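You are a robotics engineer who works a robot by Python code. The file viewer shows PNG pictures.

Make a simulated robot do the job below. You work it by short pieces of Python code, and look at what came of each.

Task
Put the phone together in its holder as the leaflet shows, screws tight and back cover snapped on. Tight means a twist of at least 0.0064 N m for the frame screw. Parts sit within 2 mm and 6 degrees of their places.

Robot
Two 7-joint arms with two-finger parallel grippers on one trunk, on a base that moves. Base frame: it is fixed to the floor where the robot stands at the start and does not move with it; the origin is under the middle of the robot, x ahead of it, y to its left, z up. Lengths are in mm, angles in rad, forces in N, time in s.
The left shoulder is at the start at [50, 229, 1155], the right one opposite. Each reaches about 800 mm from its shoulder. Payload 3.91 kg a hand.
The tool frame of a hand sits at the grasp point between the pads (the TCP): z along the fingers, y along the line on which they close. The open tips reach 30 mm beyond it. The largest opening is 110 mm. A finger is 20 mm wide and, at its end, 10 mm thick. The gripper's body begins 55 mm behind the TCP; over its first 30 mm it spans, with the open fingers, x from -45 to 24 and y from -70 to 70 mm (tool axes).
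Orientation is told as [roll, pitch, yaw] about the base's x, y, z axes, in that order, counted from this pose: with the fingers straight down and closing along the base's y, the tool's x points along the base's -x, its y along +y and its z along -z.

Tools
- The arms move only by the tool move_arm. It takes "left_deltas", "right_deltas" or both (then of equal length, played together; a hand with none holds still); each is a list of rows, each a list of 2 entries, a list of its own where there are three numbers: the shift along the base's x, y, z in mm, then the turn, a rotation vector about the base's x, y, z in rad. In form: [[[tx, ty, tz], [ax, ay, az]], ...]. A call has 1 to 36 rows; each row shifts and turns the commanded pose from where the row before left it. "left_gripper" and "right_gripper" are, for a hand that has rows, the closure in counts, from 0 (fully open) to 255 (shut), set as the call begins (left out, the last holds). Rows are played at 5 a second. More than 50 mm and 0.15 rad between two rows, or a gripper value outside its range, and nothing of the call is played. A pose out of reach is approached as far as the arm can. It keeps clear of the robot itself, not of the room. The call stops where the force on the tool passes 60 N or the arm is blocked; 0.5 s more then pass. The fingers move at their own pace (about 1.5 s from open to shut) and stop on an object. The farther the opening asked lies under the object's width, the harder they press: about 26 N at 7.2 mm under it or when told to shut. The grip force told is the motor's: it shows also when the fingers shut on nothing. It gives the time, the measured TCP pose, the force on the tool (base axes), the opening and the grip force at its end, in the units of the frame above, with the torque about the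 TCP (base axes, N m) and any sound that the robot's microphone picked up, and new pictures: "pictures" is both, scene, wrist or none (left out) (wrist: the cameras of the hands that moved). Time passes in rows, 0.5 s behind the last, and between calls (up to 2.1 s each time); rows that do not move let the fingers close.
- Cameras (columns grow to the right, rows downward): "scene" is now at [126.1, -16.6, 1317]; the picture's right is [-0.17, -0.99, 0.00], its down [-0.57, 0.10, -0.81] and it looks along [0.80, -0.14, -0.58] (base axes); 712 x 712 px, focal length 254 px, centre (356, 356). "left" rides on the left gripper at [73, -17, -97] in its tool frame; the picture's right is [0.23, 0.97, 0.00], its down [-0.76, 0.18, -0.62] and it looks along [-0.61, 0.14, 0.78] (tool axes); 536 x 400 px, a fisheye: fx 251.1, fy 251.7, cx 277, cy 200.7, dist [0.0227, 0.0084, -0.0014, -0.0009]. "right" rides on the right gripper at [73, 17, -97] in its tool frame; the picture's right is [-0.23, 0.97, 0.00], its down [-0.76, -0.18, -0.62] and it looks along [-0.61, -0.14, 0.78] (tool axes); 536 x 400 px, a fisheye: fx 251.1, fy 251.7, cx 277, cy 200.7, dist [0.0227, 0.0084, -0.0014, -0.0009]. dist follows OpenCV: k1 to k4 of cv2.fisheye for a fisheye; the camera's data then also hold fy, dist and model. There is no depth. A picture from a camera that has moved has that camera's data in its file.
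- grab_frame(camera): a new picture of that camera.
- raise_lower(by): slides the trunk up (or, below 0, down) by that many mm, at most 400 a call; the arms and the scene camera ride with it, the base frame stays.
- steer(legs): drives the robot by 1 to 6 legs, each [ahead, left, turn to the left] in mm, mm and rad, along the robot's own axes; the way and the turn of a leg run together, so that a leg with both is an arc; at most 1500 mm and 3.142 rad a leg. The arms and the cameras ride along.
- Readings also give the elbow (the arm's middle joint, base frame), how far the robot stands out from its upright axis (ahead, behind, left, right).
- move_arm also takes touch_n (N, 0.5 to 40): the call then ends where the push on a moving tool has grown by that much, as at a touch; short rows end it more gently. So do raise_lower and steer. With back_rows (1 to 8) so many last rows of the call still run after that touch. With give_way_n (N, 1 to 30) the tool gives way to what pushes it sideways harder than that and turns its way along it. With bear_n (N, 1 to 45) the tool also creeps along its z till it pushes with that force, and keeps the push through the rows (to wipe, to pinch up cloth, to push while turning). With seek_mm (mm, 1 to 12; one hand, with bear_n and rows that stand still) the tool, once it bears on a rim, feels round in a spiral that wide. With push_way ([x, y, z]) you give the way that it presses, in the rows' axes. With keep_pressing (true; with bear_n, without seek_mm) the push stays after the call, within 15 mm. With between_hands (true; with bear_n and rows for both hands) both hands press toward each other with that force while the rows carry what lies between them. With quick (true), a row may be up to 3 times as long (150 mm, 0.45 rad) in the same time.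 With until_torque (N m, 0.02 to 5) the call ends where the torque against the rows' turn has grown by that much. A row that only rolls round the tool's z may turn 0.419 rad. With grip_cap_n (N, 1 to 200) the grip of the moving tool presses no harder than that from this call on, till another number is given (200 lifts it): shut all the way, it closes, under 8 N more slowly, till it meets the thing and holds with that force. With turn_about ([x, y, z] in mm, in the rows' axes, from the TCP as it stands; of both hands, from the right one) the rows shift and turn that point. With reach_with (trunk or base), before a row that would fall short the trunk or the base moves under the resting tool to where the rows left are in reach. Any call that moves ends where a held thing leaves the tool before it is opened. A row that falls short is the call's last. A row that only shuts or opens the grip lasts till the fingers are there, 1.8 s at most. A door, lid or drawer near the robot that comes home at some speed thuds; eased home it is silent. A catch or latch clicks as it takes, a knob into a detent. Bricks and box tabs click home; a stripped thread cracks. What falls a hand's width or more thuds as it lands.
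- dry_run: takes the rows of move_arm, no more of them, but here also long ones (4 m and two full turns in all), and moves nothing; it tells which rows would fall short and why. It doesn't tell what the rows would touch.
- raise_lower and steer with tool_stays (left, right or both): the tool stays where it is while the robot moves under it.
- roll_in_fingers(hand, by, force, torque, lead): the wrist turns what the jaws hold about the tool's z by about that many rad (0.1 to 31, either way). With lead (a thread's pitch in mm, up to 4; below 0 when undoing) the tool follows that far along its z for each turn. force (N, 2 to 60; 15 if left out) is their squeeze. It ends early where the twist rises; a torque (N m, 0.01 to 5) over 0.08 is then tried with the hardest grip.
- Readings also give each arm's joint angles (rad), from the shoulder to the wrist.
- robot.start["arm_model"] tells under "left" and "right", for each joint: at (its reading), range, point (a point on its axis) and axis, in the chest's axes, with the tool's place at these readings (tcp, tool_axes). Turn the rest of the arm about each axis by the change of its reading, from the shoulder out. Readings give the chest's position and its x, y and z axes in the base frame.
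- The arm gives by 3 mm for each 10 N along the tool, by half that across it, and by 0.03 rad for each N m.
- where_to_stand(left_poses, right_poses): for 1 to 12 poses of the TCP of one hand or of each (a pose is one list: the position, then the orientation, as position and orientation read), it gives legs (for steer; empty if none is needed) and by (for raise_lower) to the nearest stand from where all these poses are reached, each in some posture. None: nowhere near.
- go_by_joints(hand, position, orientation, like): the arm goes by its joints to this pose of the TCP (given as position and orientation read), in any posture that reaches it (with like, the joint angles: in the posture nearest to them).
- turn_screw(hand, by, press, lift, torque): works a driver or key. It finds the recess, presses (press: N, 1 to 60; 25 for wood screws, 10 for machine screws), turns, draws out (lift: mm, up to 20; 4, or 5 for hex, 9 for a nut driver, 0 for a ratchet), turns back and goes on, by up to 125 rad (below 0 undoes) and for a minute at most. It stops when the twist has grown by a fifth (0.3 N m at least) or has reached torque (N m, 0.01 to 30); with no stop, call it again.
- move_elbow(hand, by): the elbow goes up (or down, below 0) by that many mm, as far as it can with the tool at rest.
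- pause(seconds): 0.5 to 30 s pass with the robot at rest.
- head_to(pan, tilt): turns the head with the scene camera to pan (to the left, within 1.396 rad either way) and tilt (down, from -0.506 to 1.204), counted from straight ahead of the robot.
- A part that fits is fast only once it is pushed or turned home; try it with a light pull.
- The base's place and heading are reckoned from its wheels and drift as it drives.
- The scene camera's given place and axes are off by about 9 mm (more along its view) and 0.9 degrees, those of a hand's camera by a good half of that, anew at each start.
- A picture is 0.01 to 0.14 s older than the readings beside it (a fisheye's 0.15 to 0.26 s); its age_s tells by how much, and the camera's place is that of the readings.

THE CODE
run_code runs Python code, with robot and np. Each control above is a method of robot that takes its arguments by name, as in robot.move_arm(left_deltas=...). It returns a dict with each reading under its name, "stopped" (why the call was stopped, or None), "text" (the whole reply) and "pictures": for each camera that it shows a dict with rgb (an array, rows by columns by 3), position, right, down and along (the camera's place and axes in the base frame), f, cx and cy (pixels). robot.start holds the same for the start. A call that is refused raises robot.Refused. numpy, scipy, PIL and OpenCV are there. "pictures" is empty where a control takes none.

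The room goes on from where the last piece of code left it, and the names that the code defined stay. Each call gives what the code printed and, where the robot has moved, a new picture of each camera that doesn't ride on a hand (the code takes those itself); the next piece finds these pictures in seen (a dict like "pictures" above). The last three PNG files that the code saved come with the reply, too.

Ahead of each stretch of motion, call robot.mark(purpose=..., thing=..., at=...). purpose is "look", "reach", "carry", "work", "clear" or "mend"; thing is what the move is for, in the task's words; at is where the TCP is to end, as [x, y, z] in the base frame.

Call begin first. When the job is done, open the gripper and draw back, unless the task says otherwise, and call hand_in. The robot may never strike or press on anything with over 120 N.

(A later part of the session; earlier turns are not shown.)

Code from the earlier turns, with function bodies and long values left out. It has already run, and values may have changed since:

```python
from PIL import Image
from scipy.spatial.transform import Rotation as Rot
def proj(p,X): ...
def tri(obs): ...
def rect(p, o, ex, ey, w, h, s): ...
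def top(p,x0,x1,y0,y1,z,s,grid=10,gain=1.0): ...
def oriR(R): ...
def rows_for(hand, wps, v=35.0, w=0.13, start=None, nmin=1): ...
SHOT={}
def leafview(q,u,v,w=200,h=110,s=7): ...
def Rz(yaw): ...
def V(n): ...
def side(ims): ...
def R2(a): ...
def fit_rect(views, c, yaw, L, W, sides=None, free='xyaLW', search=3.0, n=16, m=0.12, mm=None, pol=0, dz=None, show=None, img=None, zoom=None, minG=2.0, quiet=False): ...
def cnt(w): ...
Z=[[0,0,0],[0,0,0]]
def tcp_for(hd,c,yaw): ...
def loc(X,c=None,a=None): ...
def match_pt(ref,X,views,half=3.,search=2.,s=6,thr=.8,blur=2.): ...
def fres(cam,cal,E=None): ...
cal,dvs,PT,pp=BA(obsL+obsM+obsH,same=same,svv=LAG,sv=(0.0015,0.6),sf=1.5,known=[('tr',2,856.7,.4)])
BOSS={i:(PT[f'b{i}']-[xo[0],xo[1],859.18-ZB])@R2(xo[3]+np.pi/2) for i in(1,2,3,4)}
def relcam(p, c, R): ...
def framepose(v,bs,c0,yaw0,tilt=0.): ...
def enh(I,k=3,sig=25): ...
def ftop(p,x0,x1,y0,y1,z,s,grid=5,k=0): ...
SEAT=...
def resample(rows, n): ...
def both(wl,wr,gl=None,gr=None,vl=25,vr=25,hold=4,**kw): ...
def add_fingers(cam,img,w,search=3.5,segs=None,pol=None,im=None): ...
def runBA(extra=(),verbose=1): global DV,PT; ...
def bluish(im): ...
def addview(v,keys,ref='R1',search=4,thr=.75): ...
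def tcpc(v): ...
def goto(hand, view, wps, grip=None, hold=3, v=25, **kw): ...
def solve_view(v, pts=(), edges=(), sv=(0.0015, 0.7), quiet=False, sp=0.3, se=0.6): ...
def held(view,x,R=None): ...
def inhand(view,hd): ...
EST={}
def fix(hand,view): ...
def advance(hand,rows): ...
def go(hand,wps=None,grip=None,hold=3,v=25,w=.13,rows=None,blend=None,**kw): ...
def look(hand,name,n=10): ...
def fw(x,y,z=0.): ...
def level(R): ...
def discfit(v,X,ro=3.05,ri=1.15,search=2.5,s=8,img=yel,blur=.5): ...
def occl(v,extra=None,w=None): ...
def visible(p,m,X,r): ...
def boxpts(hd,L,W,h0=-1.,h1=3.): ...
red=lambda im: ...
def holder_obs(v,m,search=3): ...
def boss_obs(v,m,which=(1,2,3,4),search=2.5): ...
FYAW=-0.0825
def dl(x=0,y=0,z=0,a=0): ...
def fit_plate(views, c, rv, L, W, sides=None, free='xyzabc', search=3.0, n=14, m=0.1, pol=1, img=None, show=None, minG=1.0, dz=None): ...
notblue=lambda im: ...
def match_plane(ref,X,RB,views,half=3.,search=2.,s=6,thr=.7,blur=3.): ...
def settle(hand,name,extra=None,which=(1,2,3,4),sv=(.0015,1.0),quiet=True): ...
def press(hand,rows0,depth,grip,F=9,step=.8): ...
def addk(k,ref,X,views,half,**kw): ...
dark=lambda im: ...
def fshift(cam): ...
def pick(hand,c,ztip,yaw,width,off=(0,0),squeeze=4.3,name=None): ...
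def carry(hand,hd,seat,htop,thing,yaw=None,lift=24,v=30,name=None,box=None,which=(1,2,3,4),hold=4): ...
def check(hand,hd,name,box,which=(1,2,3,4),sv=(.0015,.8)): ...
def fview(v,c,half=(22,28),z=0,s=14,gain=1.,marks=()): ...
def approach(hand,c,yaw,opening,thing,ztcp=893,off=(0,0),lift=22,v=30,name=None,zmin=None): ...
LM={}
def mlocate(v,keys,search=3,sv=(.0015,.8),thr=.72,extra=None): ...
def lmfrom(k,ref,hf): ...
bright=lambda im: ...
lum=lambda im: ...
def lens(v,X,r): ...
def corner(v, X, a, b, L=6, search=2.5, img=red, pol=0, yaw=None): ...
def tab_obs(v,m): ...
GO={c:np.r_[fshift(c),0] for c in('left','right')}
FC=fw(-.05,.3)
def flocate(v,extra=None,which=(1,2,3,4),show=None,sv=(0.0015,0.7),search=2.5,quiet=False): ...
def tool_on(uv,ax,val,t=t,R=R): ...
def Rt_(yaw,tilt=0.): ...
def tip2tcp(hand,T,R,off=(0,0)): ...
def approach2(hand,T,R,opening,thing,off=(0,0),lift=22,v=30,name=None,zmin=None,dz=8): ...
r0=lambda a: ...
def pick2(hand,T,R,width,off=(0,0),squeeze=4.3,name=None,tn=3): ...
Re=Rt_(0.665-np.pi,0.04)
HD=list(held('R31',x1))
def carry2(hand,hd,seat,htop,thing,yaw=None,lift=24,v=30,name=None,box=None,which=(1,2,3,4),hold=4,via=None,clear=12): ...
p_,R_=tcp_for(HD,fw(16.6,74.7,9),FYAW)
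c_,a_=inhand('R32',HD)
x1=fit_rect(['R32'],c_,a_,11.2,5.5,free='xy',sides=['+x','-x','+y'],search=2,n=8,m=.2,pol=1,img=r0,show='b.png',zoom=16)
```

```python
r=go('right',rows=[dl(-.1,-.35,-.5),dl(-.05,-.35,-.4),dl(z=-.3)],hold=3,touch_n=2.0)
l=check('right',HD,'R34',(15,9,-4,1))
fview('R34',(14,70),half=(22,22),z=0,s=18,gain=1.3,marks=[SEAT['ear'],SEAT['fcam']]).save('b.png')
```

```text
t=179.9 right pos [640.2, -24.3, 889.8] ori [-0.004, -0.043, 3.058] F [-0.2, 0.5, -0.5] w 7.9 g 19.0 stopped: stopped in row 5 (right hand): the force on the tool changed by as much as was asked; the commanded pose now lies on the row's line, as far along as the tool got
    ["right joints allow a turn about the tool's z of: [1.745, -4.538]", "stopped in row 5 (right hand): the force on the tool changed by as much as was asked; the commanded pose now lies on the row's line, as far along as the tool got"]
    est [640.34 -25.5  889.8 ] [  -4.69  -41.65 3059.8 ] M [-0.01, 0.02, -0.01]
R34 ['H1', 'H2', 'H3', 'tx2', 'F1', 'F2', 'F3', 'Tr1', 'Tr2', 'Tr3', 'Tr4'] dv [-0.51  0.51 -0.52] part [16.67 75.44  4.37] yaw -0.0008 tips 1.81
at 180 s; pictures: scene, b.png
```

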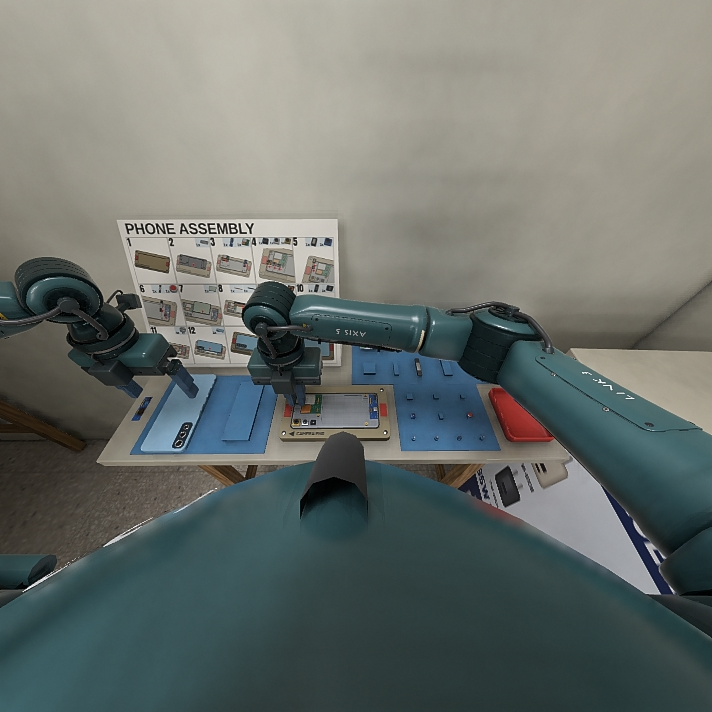

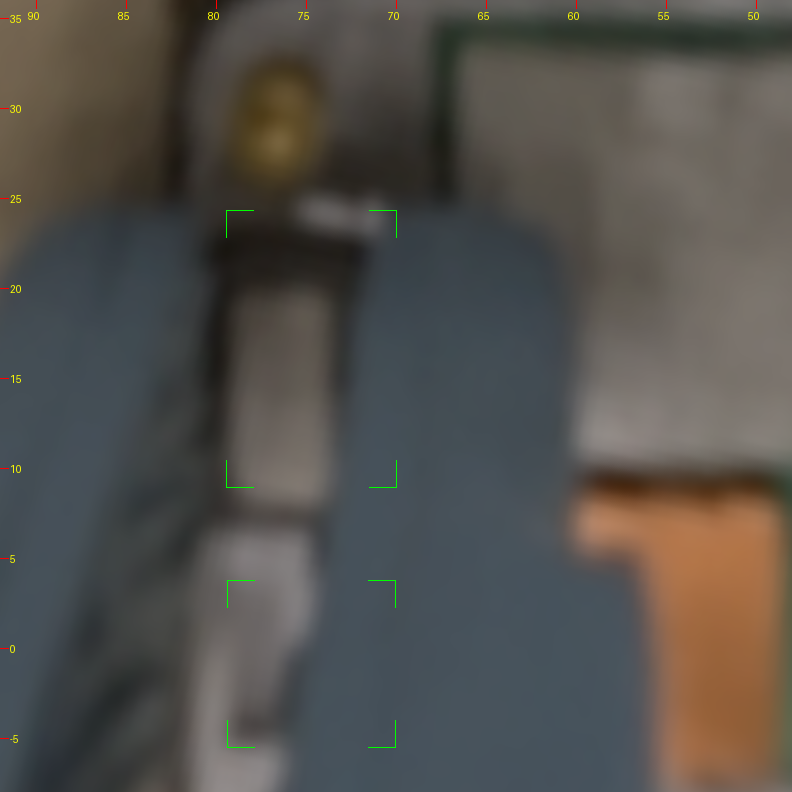

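```python
r=go('right',rows=[dl(0,-.35,.05),dl(0,-.3,.05)],hold=3)
l=check('right',HD,'R35',(15,9,-4,1))
if abs(l[1]-74.7)<.55 and abs(l[0]-16.6)<.6:
    robot.mark(purpose='clear',thing='earpiece',at=list(map(float,EST['right'][0]+[0,0,6])))
    r=go('right',rows=[Z]*3+[dl(z=1.5),dl(z=2.2),dl(z=2)],grip=cnt(13),hold=3)
    look('right','R36'); flocate('R36',quiet=True); fix('right','R36'); print(loc(EST['right'][0]-[0,0,30],FC,FYAW))
    side([fview('R36',(14,70),half=(22,22),z=z,s=18,gain=1.3,marks=[SEAT['ear'],SEAT['fcam']]) for z in(0,3)]).save('b.png')
```

```text
t=181.0 right pos [640.1, -25.6, 891.1] ori [-0.004, -0.043, 3.056] F [0.3, -0.1, 0.1] w 7.9 g 19.3 stopped: None
    ["right joints allow a turn about the tool's z of: [1.745, -4.538]"]
    est [640.38 -25.55 890.66] [  -4.61  -42.16 3058.48] M [-0.02, -0.03, -0.01]
R35 ['H1', 'H2', 'H3', 'tx2', 'F1', 'F2', 'F3', 'Tr1', 'Tr2', 'Tr3', 'Tr4'] dv [ 0.35 -0.19 -0.12] part [16.79 74.43  4.45] yaw -0.0015 tips 1.89
t=183.2 right pos [640.8, -26.0, 896.7] ori [-0.004, -0.043, 3.056] F [0.1, 0.4, -0.4] w 13.0 g 0.1 stopped: None
    ["right joints allow a turn about the tool's z of: [1.571, -4.538]"]
    est [640.48 -25.91 896.34] [  -4.51  -42.39 3057.82] M [-0.02, 0.06, 0.01]
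[17.57 74.18  7.23]
at 183 s; pictures: scene, b.png
```

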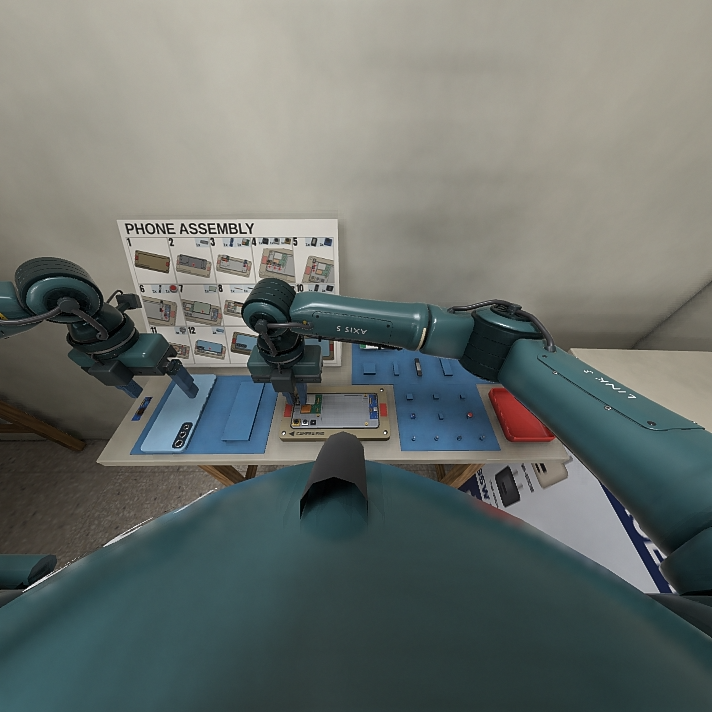

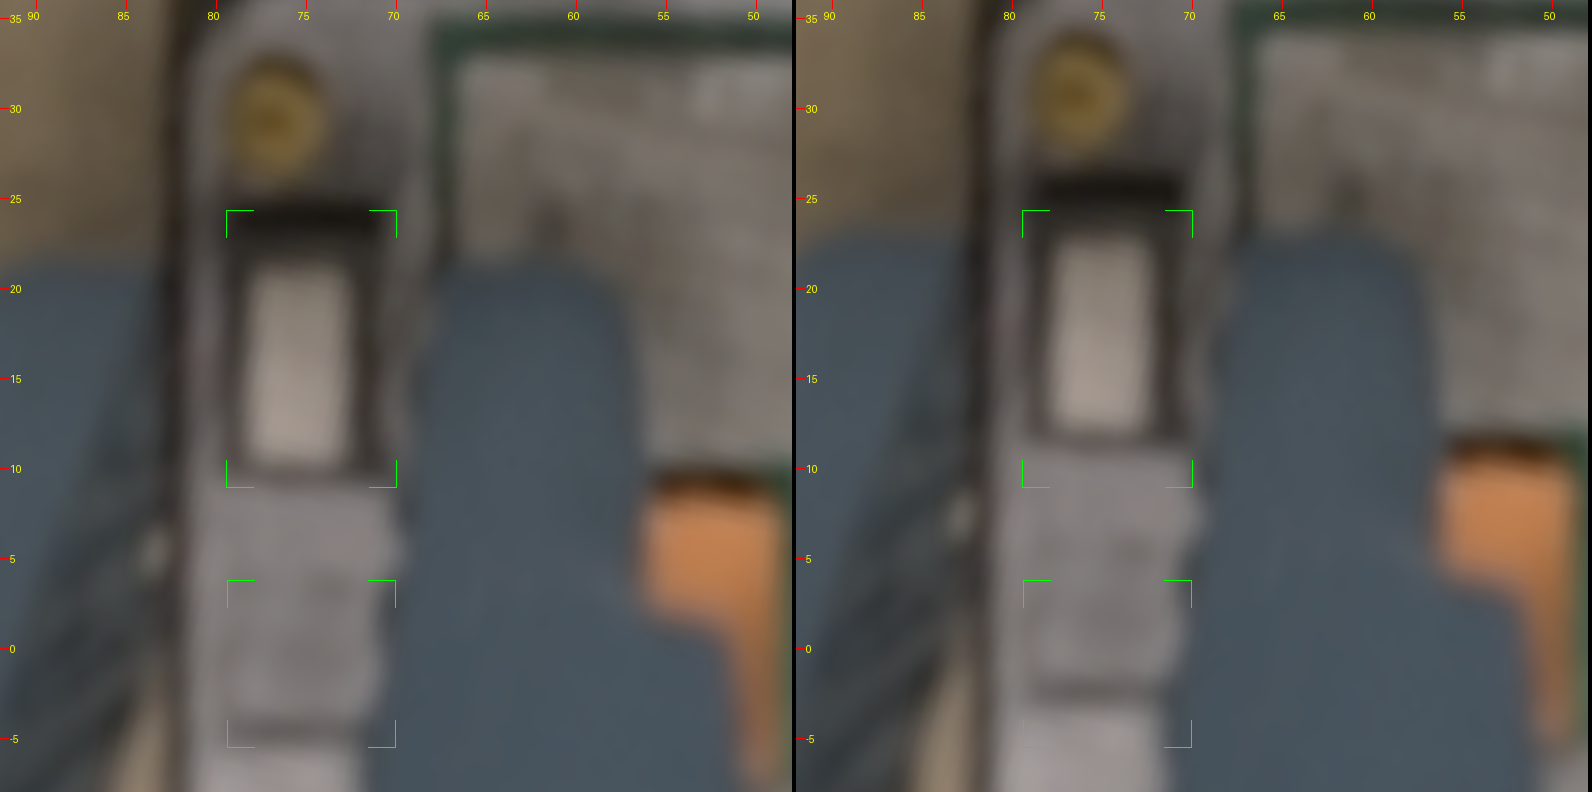

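```python
def levelrows(hand,tipxy,yaw,n=4,dz=0):
    R=Rz(yaw); T=fw(tipxy[0],tipxy[1]); T[2]=(EST[hand][0]+EST[hand][1]@[0,0,30])[2]+dz
    return rows_for(hand,[(tip2tcp(hand,T,R),R)],v=50,w=.15,start=tuple(EST[hand]),nmin=n)
robot.mark(purpose='work',thing='earpiece',at=list(map(float,fw(15,78,31.5))))
r=press('right',levelrows('right',(15,78),FYAW-np.pi,3,-1),9,cnt(1.5),F=8)
print(r.get('heard'),loc(EST['right'][0]-[0,0,30],FC,FYAW))
```

```text
t=186.8 right pos [638.3, -21.5, 891.0] ori [-0.005, -0.004, 3.058] F [0.1, -0.2, 1.1] w 0.1 g 19.8 stopped: stopped in row 15 (right hand): the force on the tool changed by as much as was asked; the commanded pose now lies on the row's line, as far along as the tool got
    ["right joints allow a turn about the tool's z of: [1.571, -4.538]", 'heard: snap', "stopped in row 15 (right hand): the force on the tool changed by as much as was asked; the commanded pose now lies on the row's line, as far along as the tool got"]
    est [637.54 -21.72 891.  ] [   0.      0.   3059.09] M [0.01, 0.0, 0.04]
snap [14.3  78.19  2.25]
at 187 s; pictures: scene
```

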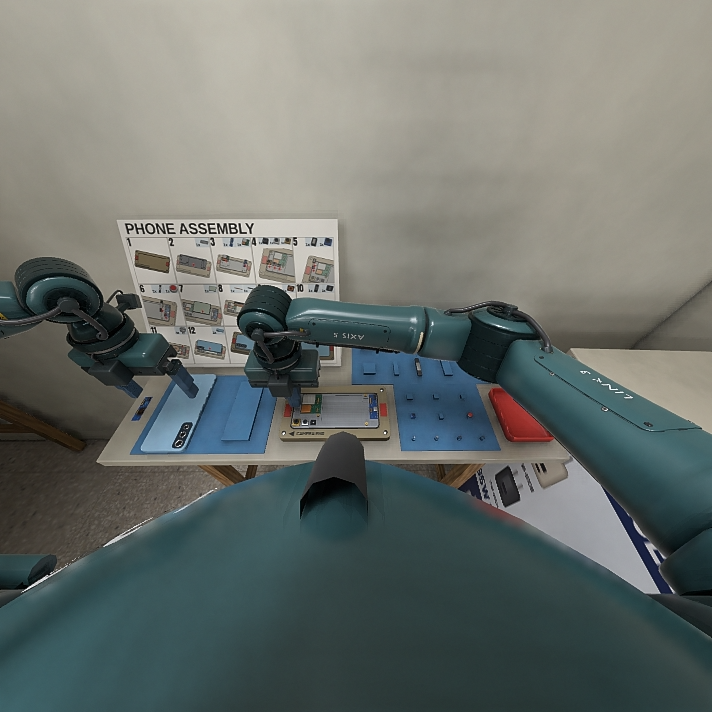

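```python
vs=[v for v in SHOT if v.startswith('R')]
good=[]
for v in vs:
    p=V(v); X=np.array([595,-243,853.]); uv=proj(p,X); m=occl(v)
    if 10<uv[0]<526 and 10<uv[1]<390 and m[int(uv[1]),int(uv[0])]>0: good.append((v,round(np.linalg.norm(p['position']-X))))
print(good)
side([top(V(v),580,610,-258,-228,853,13,grid=5,gain=1.4) for v in ['R19','R24','R25','R32']]).save('a.png')
```

```text
[('R4', 175), ('R5', 171), ('R6', 178), ('R7', 171), ('R10', 257), ('R11', 255), ('R12', 256), ('R13', 258), ('R19', 153), ('R20', 142), ('R24', 168), ('R25', 157), ('R30', 278), ('R31', 273)]
at 187 s; pictures: a.png
```

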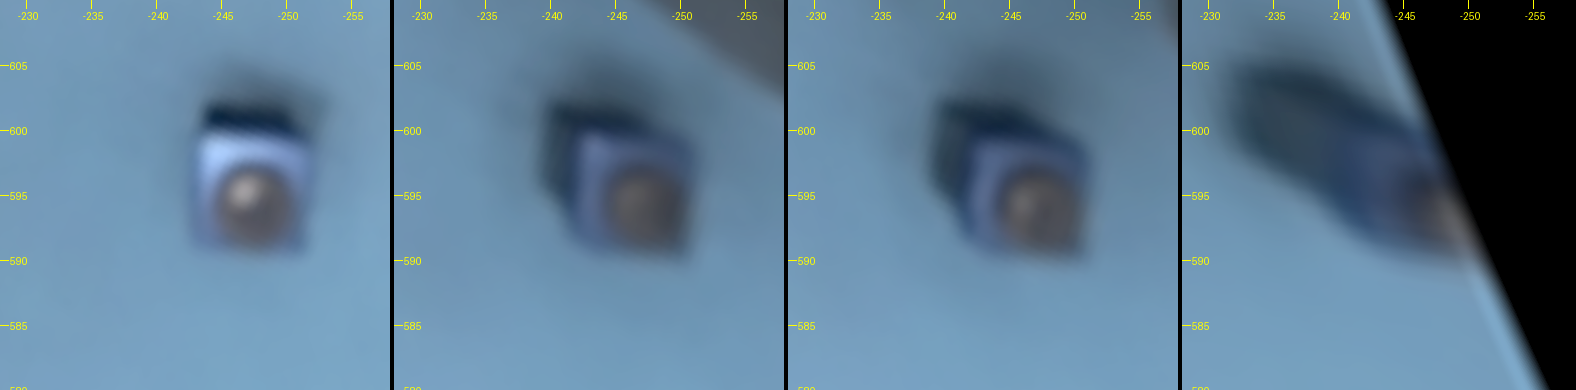

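```python
Rf=Rz(FYAW-np.pi)
approach2('right',[595.2,-246.8,859],Rf,19,'front camera',name='R37',lift=18,off=(3,0))
o=mlocate('R37',['mo','lab','spk','n2','n3','H2','st3','st4','st5','st6','coil'])
Image.fromarray(SHOT['R37']['rgb']).resize((1340,1000),Image.BICUBIC).save('a.png')
top(V('R37'),580,610,-262,-232,853,24,grid=5,gain=1.4).save('b.png')
```

```text
t=190.4 right pos [592.0, -245.4, 887.8] ori [0.004, -0.002, 3.058] F [0.1, -0.1, -1.0] w 19.1 g 0.0 stopped: None
    ["right joints allow a turn about the tool's z of: [1.745, -4.363]"]
    est [ 591.67 -246.04  888.64] [   1.2    -0.6  3058.77] M [0.0, 0.01, -0.02]
['mo', 'n2', 'H2', 'st4', 'st6']
R37 dv [ 0.56 -0.86  0.47] [-0.15 -0.76 -0.7 ] pt res [0.9  0.39 0.11 0.62 0.15] edge rms 0.00 tcp [ 592.78 -246.13  888.67]
at 190 s; pictures: scene, a.png, b.png
```

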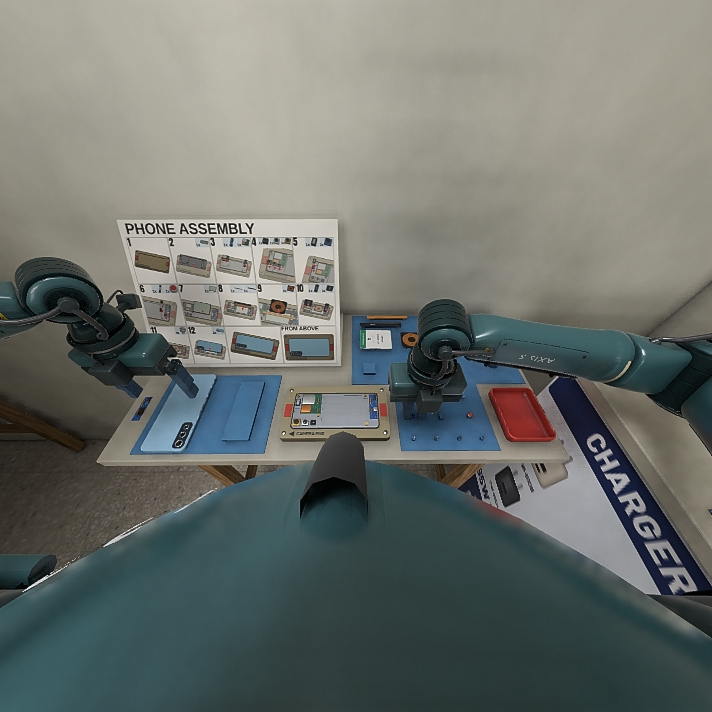

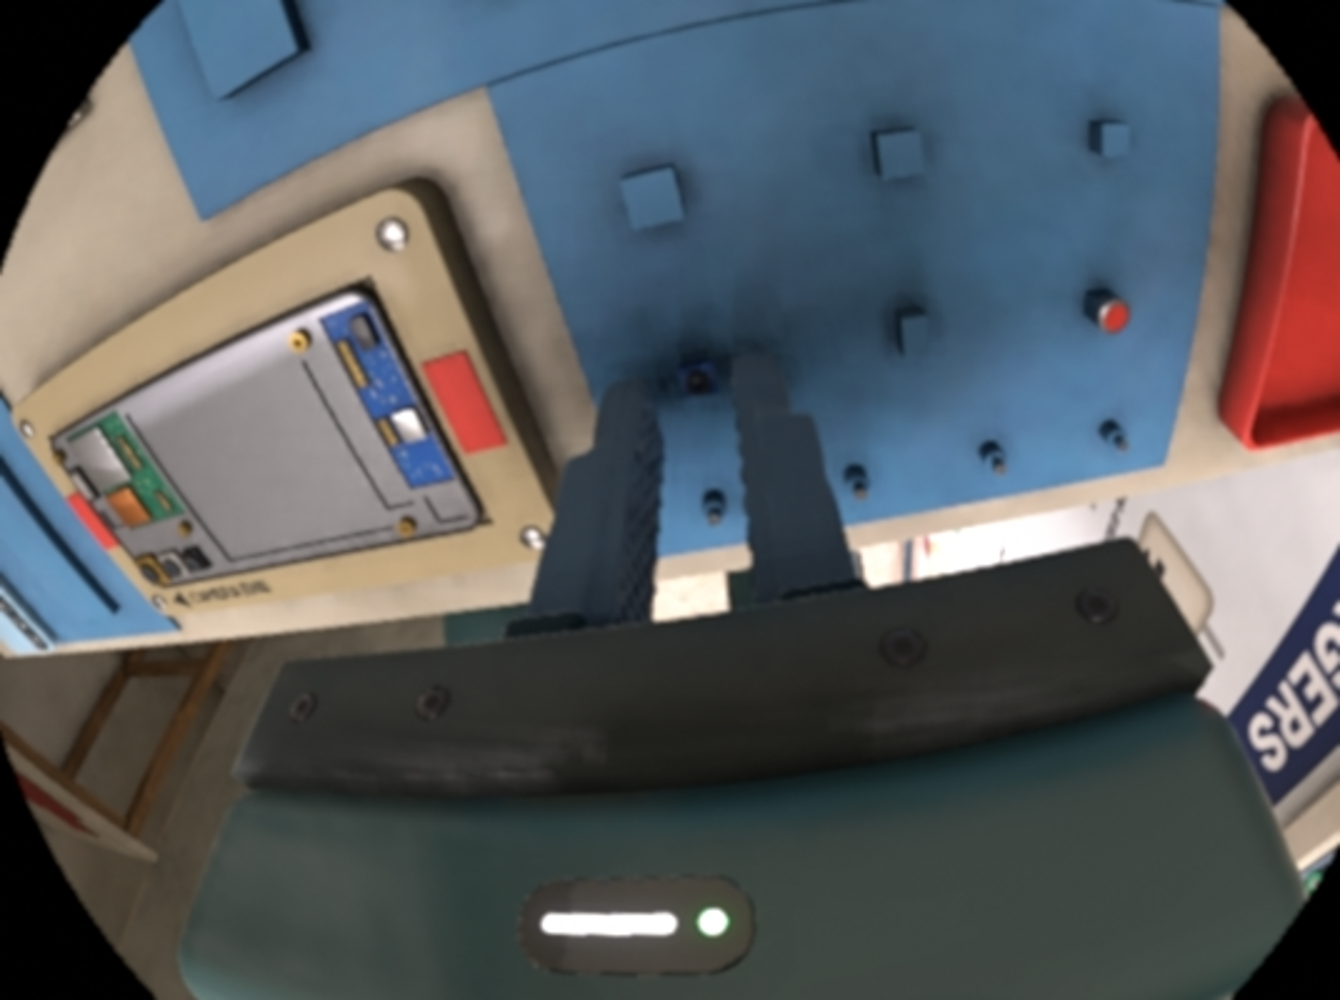

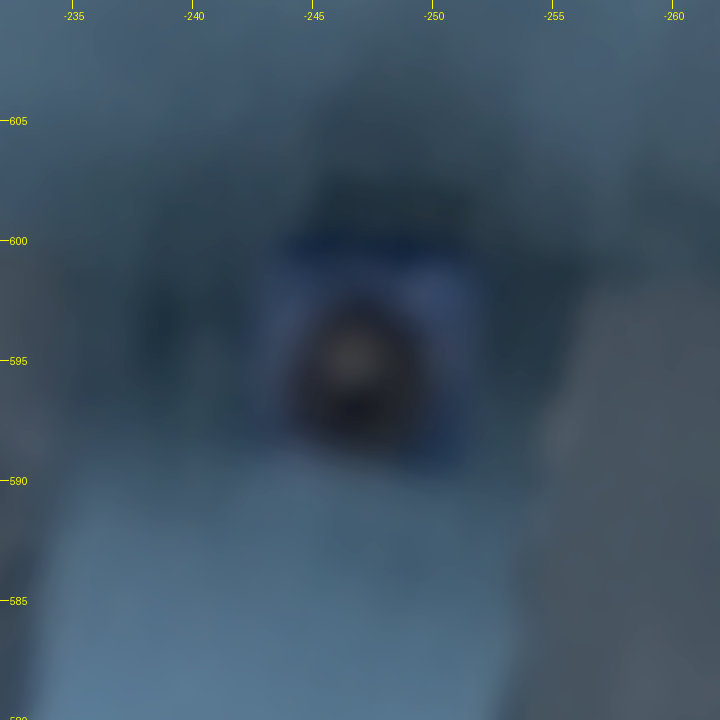

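```python
def bothlocate(v,keys,extra=None,which=(1,2,3,4),sv=(.0015,.9),thr=.72):
    m=occl(v,extra); p=V(v); pts=[]; nm=[]
    for k in keys:
        ref,X,hf=LM[k]
        if visible(p,m,X,hf*.8):
            q=match_pt(ref,X,[v],half=hf,search=3,s=5,thr=thr,blur=3)
            if len(q)>1: pts.append((X,q[1][1],.55)); nm.append(k)
    o=holder_obs(v,m,3)+boss_obs(v,m,which,2.5)+tab_obs(v,m)
    for _,k,uv in o:
        nm.append(k); pts.append((PT[k],uv,.45) if k[0]!='F' else (fw(*BOSS[int(k[1])]),uv,.35+.004*np.linalg.norm((fw(*BOSS[int(k[1])])-p['position'])[:2])))
    print(nm); solve_view(v,pts,sv=sv); fix(p['cam'],v)
bothlocate('R37',['mo','n2','st4','st6'])
purp=lambda a:(a[...,2].astype(float)-a[...,1])/(a[...,1].astype(float)+25)*200
x=fit_rect(['R19','R20','R24','R25','R37'],[595,-247,852.3],FYAW,8.5,8.5,free='xyzaLW',search=1.6,n=8,m=.15,pol=1,img=purp,show='a.png',minG=1)
print(tri([(V(v),lens(v,np.array([594,-247.1,853.]),2.9)) for v in ['R19','R20','R24','R25','R37']]))
side([Image.fromarray(np.clip(rect(dict(V(v),rgb=np.repeat(purp(V(v)['rgb'])[...,None],3,2).clip(0,127).astype(np.uint8)*2),[605,-237,852.3],[0,-1,0],[-1,0,0],20,20,18),0,255)) for v in['R19','R24','R37']]).save('b.png')
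```

```text
['mo', 'n2', 'st4', 'st6', 'H1', 'H2', 'H4', 'tr', 'tx1', 'tx2', 'F1', 'F2', 'F3', 'Tl1', 'Tl3', 'Tl2', 'Tl4', 'Tr1', 'Tr2', 'Tr3', 'Tr4']
R37 dv [ 0.11 -2.02  1.2 ] [-0.12 -0.75 -0.82] pt res [0.76 0.34 0.77 0.3  0.46 0.15 0.31 0.12 0.32 0.64 0.62 0.45 0.24 0.33 0.29 0.24 0.56 0.05 0.03 0.22 0.09] edge rms 0.00 tcp [ 592.84 -246.03  888.81]
rect c [ 594.41 -247.24  850.99] yaw -0.1147 L 10.27 W 9.97 med res 0.48 [('R19', '+x', 8), ('R19', '+y', 8), ('R19', '-x', 5), ('R19', '-y', 8), ('R20', '+x', 8), ('R20', '+y', 5), ('R20', '-x', 4), ('R20', '-y', 8), ('R24', '+x', 8), ('R24', '+y', 8), ('R24', '-x', 4), ('R24', '-y', 4), ('R25', '+x', 8), ('R25', '+y', 8), ('R25', '-x', 4), ('R25', '-y', 4), ('R37', '+x', 8), ('R37', '+y', 8), ('R37', '-x', 5), ('R37', '-y', 8)]
(array([ 593.85, -247.51,  853.  ]), [0.6, 0.8, 0.2, 0.3, 0.8])
at 190 s; pictures: a.png, b.png
```

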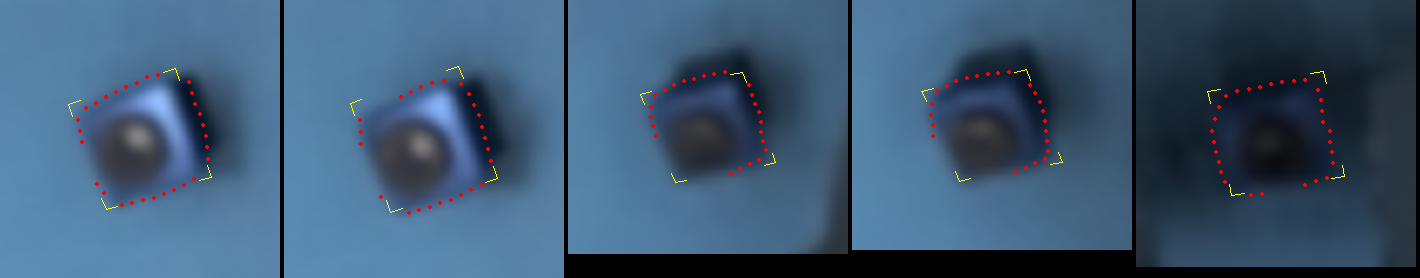

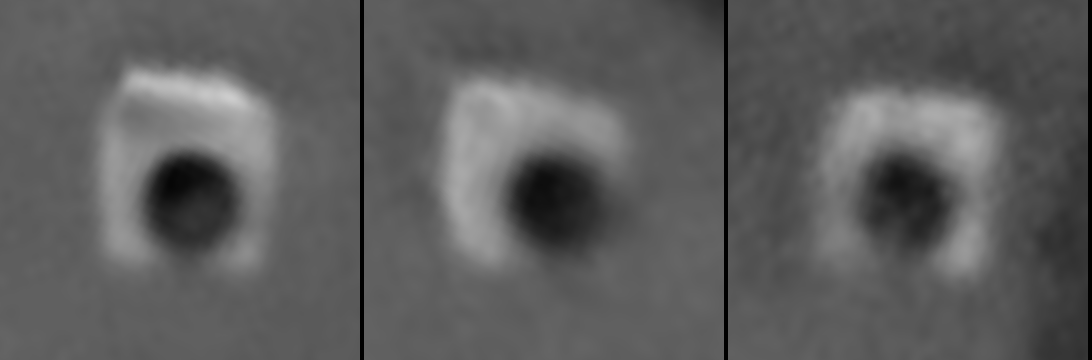

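```python
Rf=Rz(FYAW-np.pi-.005)
r=pick2('right',[594.35,-247.15,850.1],Rf,8.3,off=(3,0),squeeze=3.8,name='R38')
if r:
    bothlocate('R38',['mo','n2','st4','st6'])
    p=V('R38'); 
    side([top(p,582,606,-259,-235,852.3,24,grid=5,gain=1.6),top(dict(p,rgb=np.repeat(purp(p['rgb'])[...,None],3,2).clip(0,127).astype(np.uint8)*2),582,606,-259,-235,852.3,24,grid=5)]).save('b.png')
```

```text
pick tcp [ 590.68 -246.64  880.1 ]
t=191.6 right pos [588.8, -247.2, 877.9] ori [0.004, -0.002, 3.058] F [-0.2, -0.2, 0.6] w 19.1 g 0.0 stopped: None
    ["right joints allow a turn about the tool's z of: [1.745, -4.538]"]
    est [ 590.68 -246.64  880.1 ] [   0.      0.   3054.09] M [0.0, 0.0, 0.01]
t=193.0 right pos [588.8, -247.3, 877.8] ori [0.004, -0.002, 3.058] F [0.5, -0.4, 0.3] w 8.2 g 19.3 stopped: None
    ["right joints allow a turn about the tool's z of: [1.745, -4.538]"]
    est [ 590.68 -246.64  880.1 ] [   0.      0.   3054.09] M [0.0, 0.05, 0.03]
['mo', 'n2', 'st4', 'st6', 'H2', 'H3', 'H4', 'tr', 'tx1', 'tx2', 'F1', 'F2', 'F3', 'Tl1', 'Tl3', 'Tl2', 'Tl4', 'Tr1', 'Tr2', 'Tr3', 'Tr4']
R38 dv [-0.23  0.61 -1.28] [0.4  0.21 0.8 ] pt res [0.82 0.48 1.09 0.37 0.15 0.13 0.43 0.11 0.06 0.59 0.58 0.5  0.44 0.49 0.39 0.14 0.58 0.05 0.1  0.15 0.1 ] edge rms 0.00 tcp [ 589.89 -246.88  879.62]
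at 193 s; pictures: scene, b.png
```

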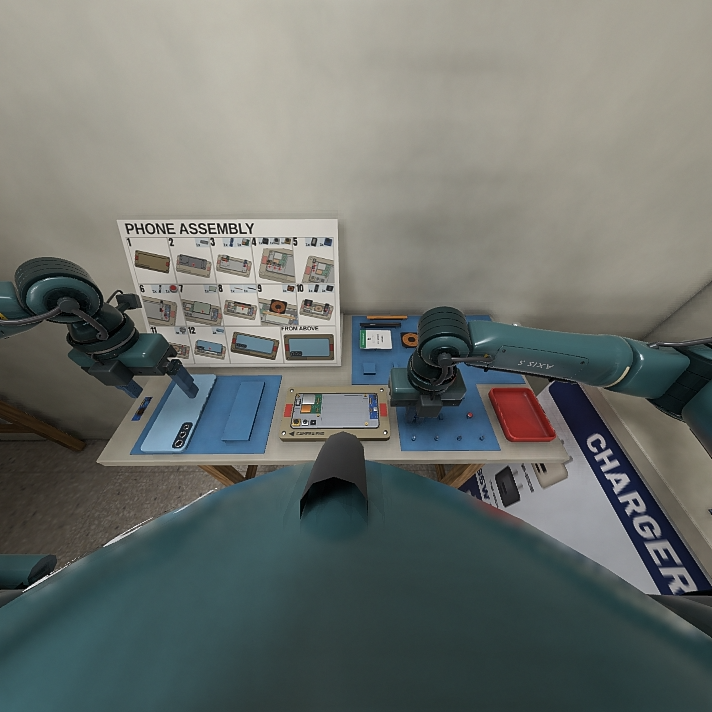

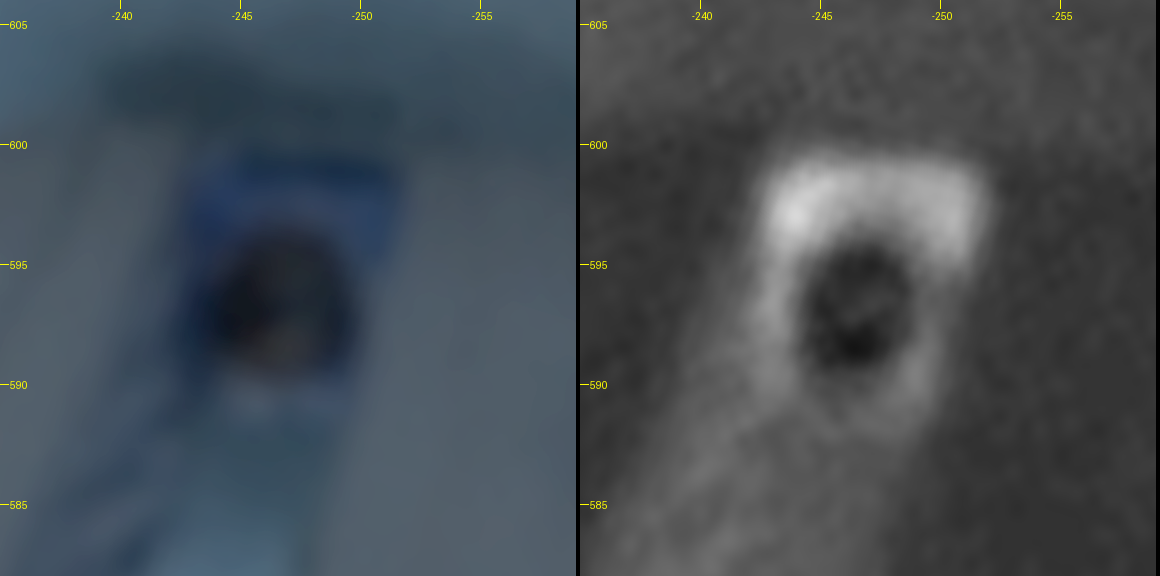

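```python
HD=list(held('R38',[593.95,-247.1,852.3,FYAW-.005])); print(HD[0])
HD[0][1]=0.05; HD[1]=Rf.T@R2(FYAW-.005)
l=carry2('right',HD,SEAT['fcam'],8.5,'front camera',name='R39',box=(9,9,-3,2),lift=24)
l=check('right',HD,'R39',(9,9,-3,2))
fview('R39',(4,72),half=(22,22),z=l[2],s=18,gain=1.3,marks=[(l[0],l[1],8.3,8.3)]).save('b.png')
```

```text
[ 4.07 -0.12 27.32]
t=197.3 right pos [618.5, -24.6, 893.9] ori [0.004, -0.002, 3.058] F [-0.8, 0.4, 0.1] w 8.2 g 19.3 stopped: None
    ["right joints allow a turn about the tool's z of: [1.571, -4.538]"]
    est [618.18 -23.87 894.37] [   1.2    -0.6  3058.77] M [0.02, -0.01, 0.01]
R39 ['H1', 'H3', 'tx2', 'F1', 'F2', 'F3', 'F4', 'Tl1', 'Tl2', 'Tr1', 'Tr2', 'Tr3', 'Tr4'] dv [ 0.25 -0.43 -0.23] part [-0.33 74.15  8.22] yaw -0.0019 tips 5.54
R39 ['H1', 'H3', 'tx2', 'F1', 'F2', 'F3', 'F4', 'Tl1', 'Tl2', 'Tr1', 'Tr2', 'Tr3', 'Tr4'] dv [ 0.11 -0.07 -0.09] part [-0.27 74.13  8.27] yaw -0.0027 tips 5.59
at 197 s; pictures: scene, b.png
```

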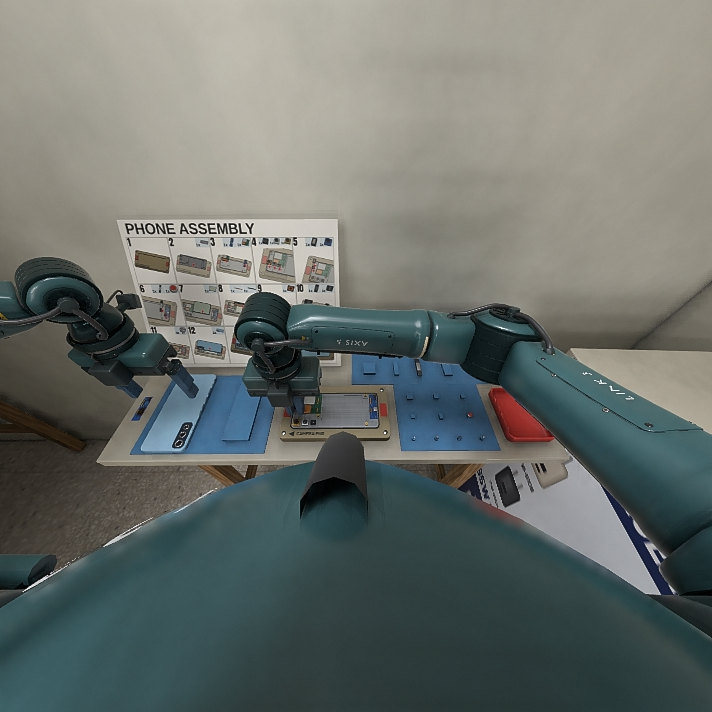

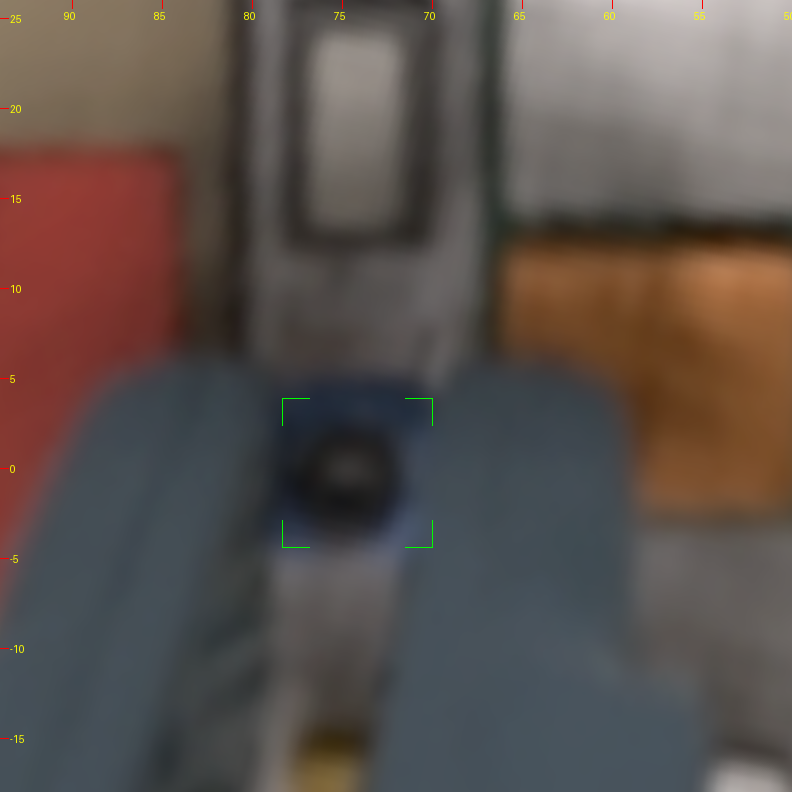

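```python
HD[0][0]-=.15
r=go('right',rows=[dl(-.25,.25,-1.2),dl(-.2,.2,-1.1),dl(z=-.7),dl(z=-.5),dl(z=-.3)],hold=3,touch_n=2.5)
l=check('right',HD,'R40',(9,9,-3,2))
fview('R40',(4,72),half=(22,22),z=l[2],s=18,gain=1.3,marks=[(l[0],l[1],8.3,8.3)]).save('b.png')
```

```text
t=199.1 right pos [617.2, -23.3, 889.6] ori [0.004, -0.002, 3.058] F [-0.2, 0.4, 0.6] w 8.2 g 19.2 stopped: None
    ["right joints allow a turn about the tool's z of: [1.571, -4.538]"]
    est [618.24 -23.67 890.54] [   0.52   -0.98 3056.38] M [0.02, 0.0, 0.01]
R40 ['H1', 'H3', 'tx2', 'F1', 'F2', 'F3', 'F4', 'Tl1', 'Tl2', 'Tr1', 'Tr2', 'Tr3', 'Tr4'] dv [-0.05  0.19  0.02] part [-1.05 74.76  4.6 ] yaw -0.0033 tips 1.93
at 199 s; pictures: scene, b.png
```

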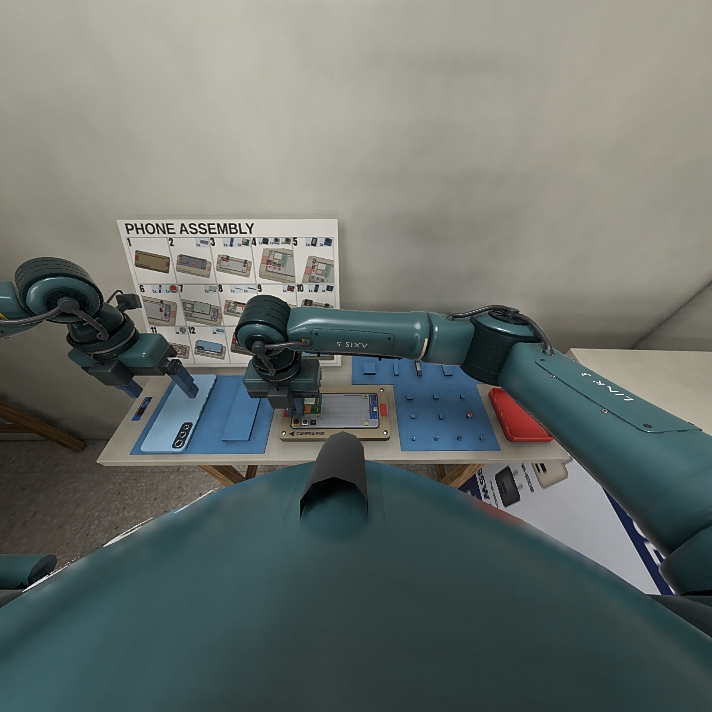

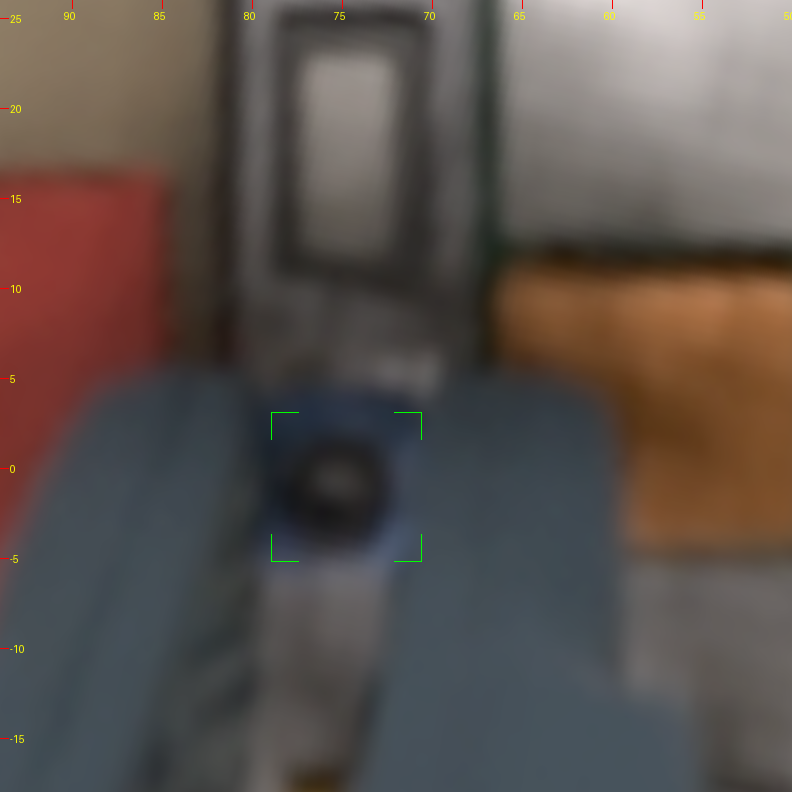

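```python
robot.mark(purpose='clear',thing='front camera',at=list(map(float,EST['right'][0]+[0,0,5])))
r=go('right',rows=[Z]*3+[dl(z=1.5),dl(z=2.0),dl(z=1.5)],grip=cnt(13),hold=3)
look('right','R41'); flocate('R41',quiet=True); fix('right','R41'); print(loc(EST['right'][0]-[0,0,30],FC,FYAW))
side([fview('R41',(4,72),half=(22,22),z=z,s=18,gain=1.3,marks=[SEAT['ear'],SEAT['fcam']]) for z in(0,2)]).save('b.png')
```

```text
t=201.3 right pos [617.1, -23.3, 895.0] ori [0.004, -0.002, 3.058] F [-0.1, 0.5, -0.8] w 13.0 g 0.1 stopped: None
    ["right joints allow a turn about the tool's z of: [1.571, -4.538]"]
    est [618.08 -23.49 895.68] [   0.17   -1.35 3055.78] M [0.0, -0.01, 0.04]
[-4.81 74.4   6.53]
at 201 s; pictures: scene, b.png
```

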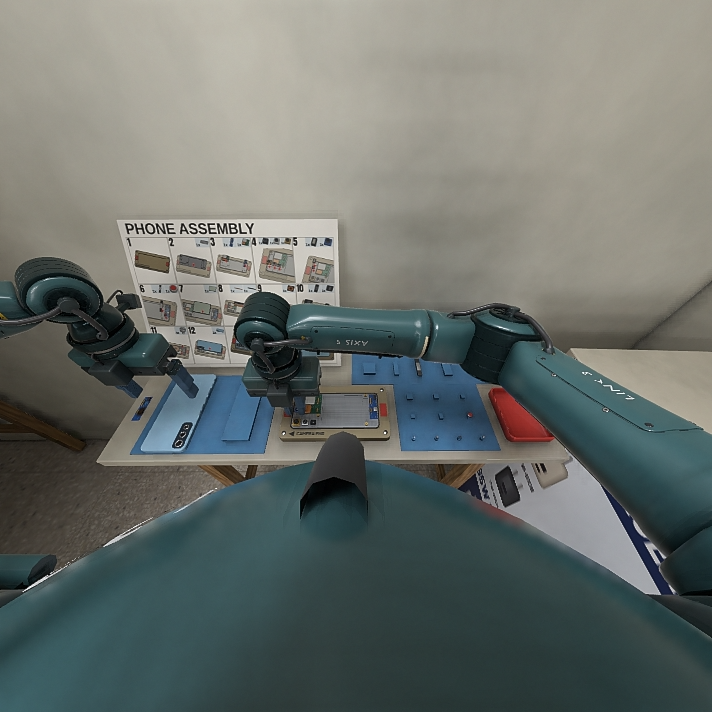

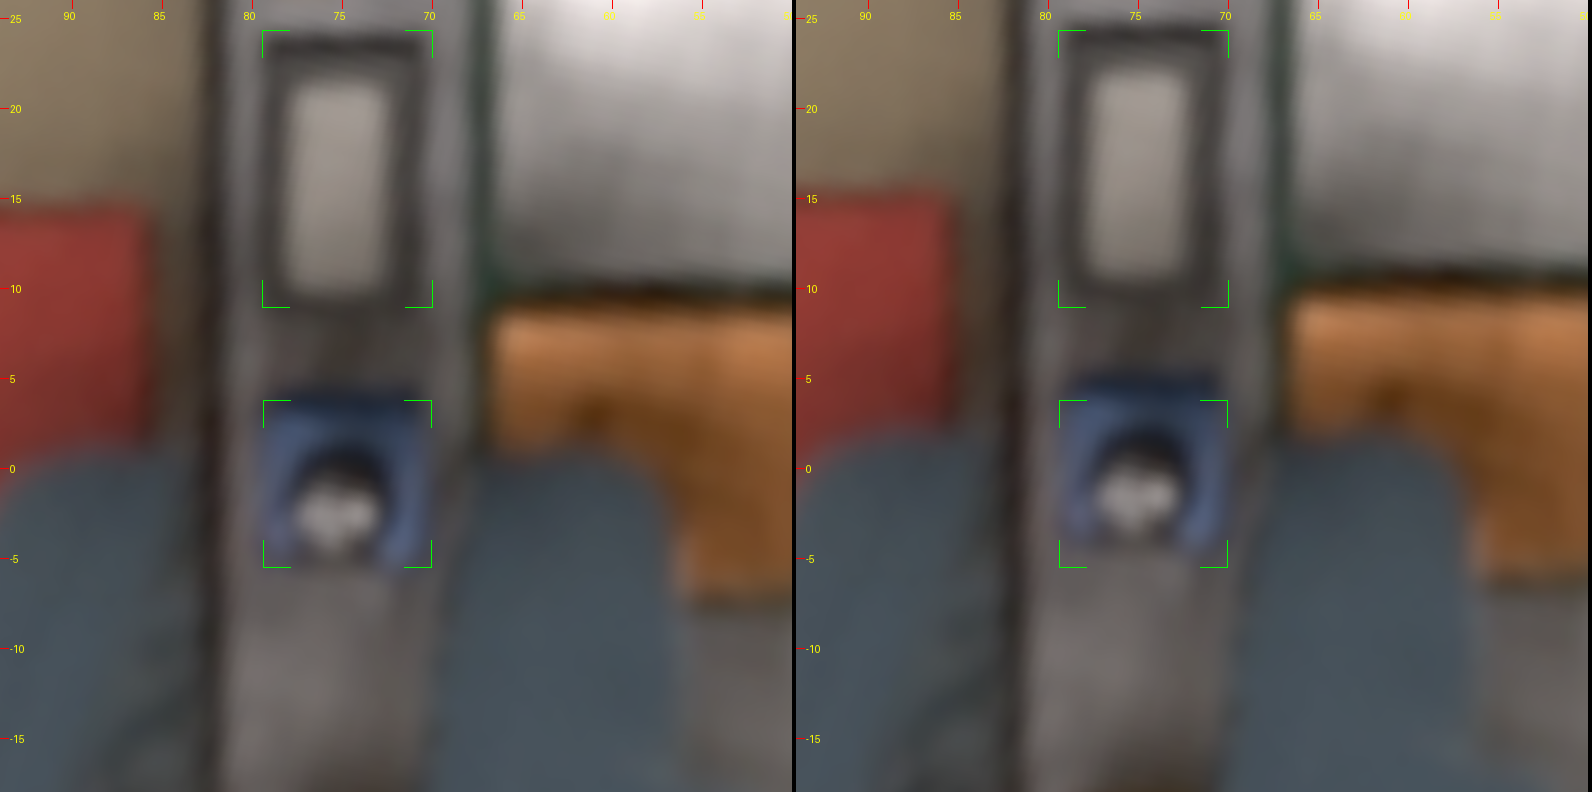

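```python
robot.mark(purpose='work',thing='front camera',at=list(map(float,fw(-4,78,32))))
r=press('right',levelrows('right',(-3.5,78),FYAW-np.pi,3,-.5),8.5,cnt(1.5),F=8)
print(r.get('heard'),loc(EST['right'][0]-[0,0,30],FC,FYAW))
leafview(SHOT['L4'],95,155,190,100,7).save('a.png')
side([top(V(v),675,750,-305,-270,854,12,grid=5,gain=1.3) for v in ['R1','R14','R24','R30']]).save('b.png')
```

```text
t=204.6 right pos [618.8, -19.6, 891.1] ori [0.002, 0.003, 3.062] F [0.3, -0.7, 1.2] w 0.0 g 20.1 stopped: stopped in row 14 (right hand): the force on the tool changed by as much as was asked; the commanded pose now lies on the row's line, as far along as the tool got
    ["right joints allow a turn about the tool's z of: [1.571, -4.538]", 'heard: snap', "stopped in row 14 (right hand): the force on the tool changed by as much as was asked; the commanded pose now lies on the row's line, as far along as the tool got"]
    est [619.1 -20.2 891.1] [  -0.      0.   3059.09] M [0.0, -0.06, 0.0]
snap [-4.2  78.19  2.35]
at 205 s; pictures: scene, a.png, b.png
```

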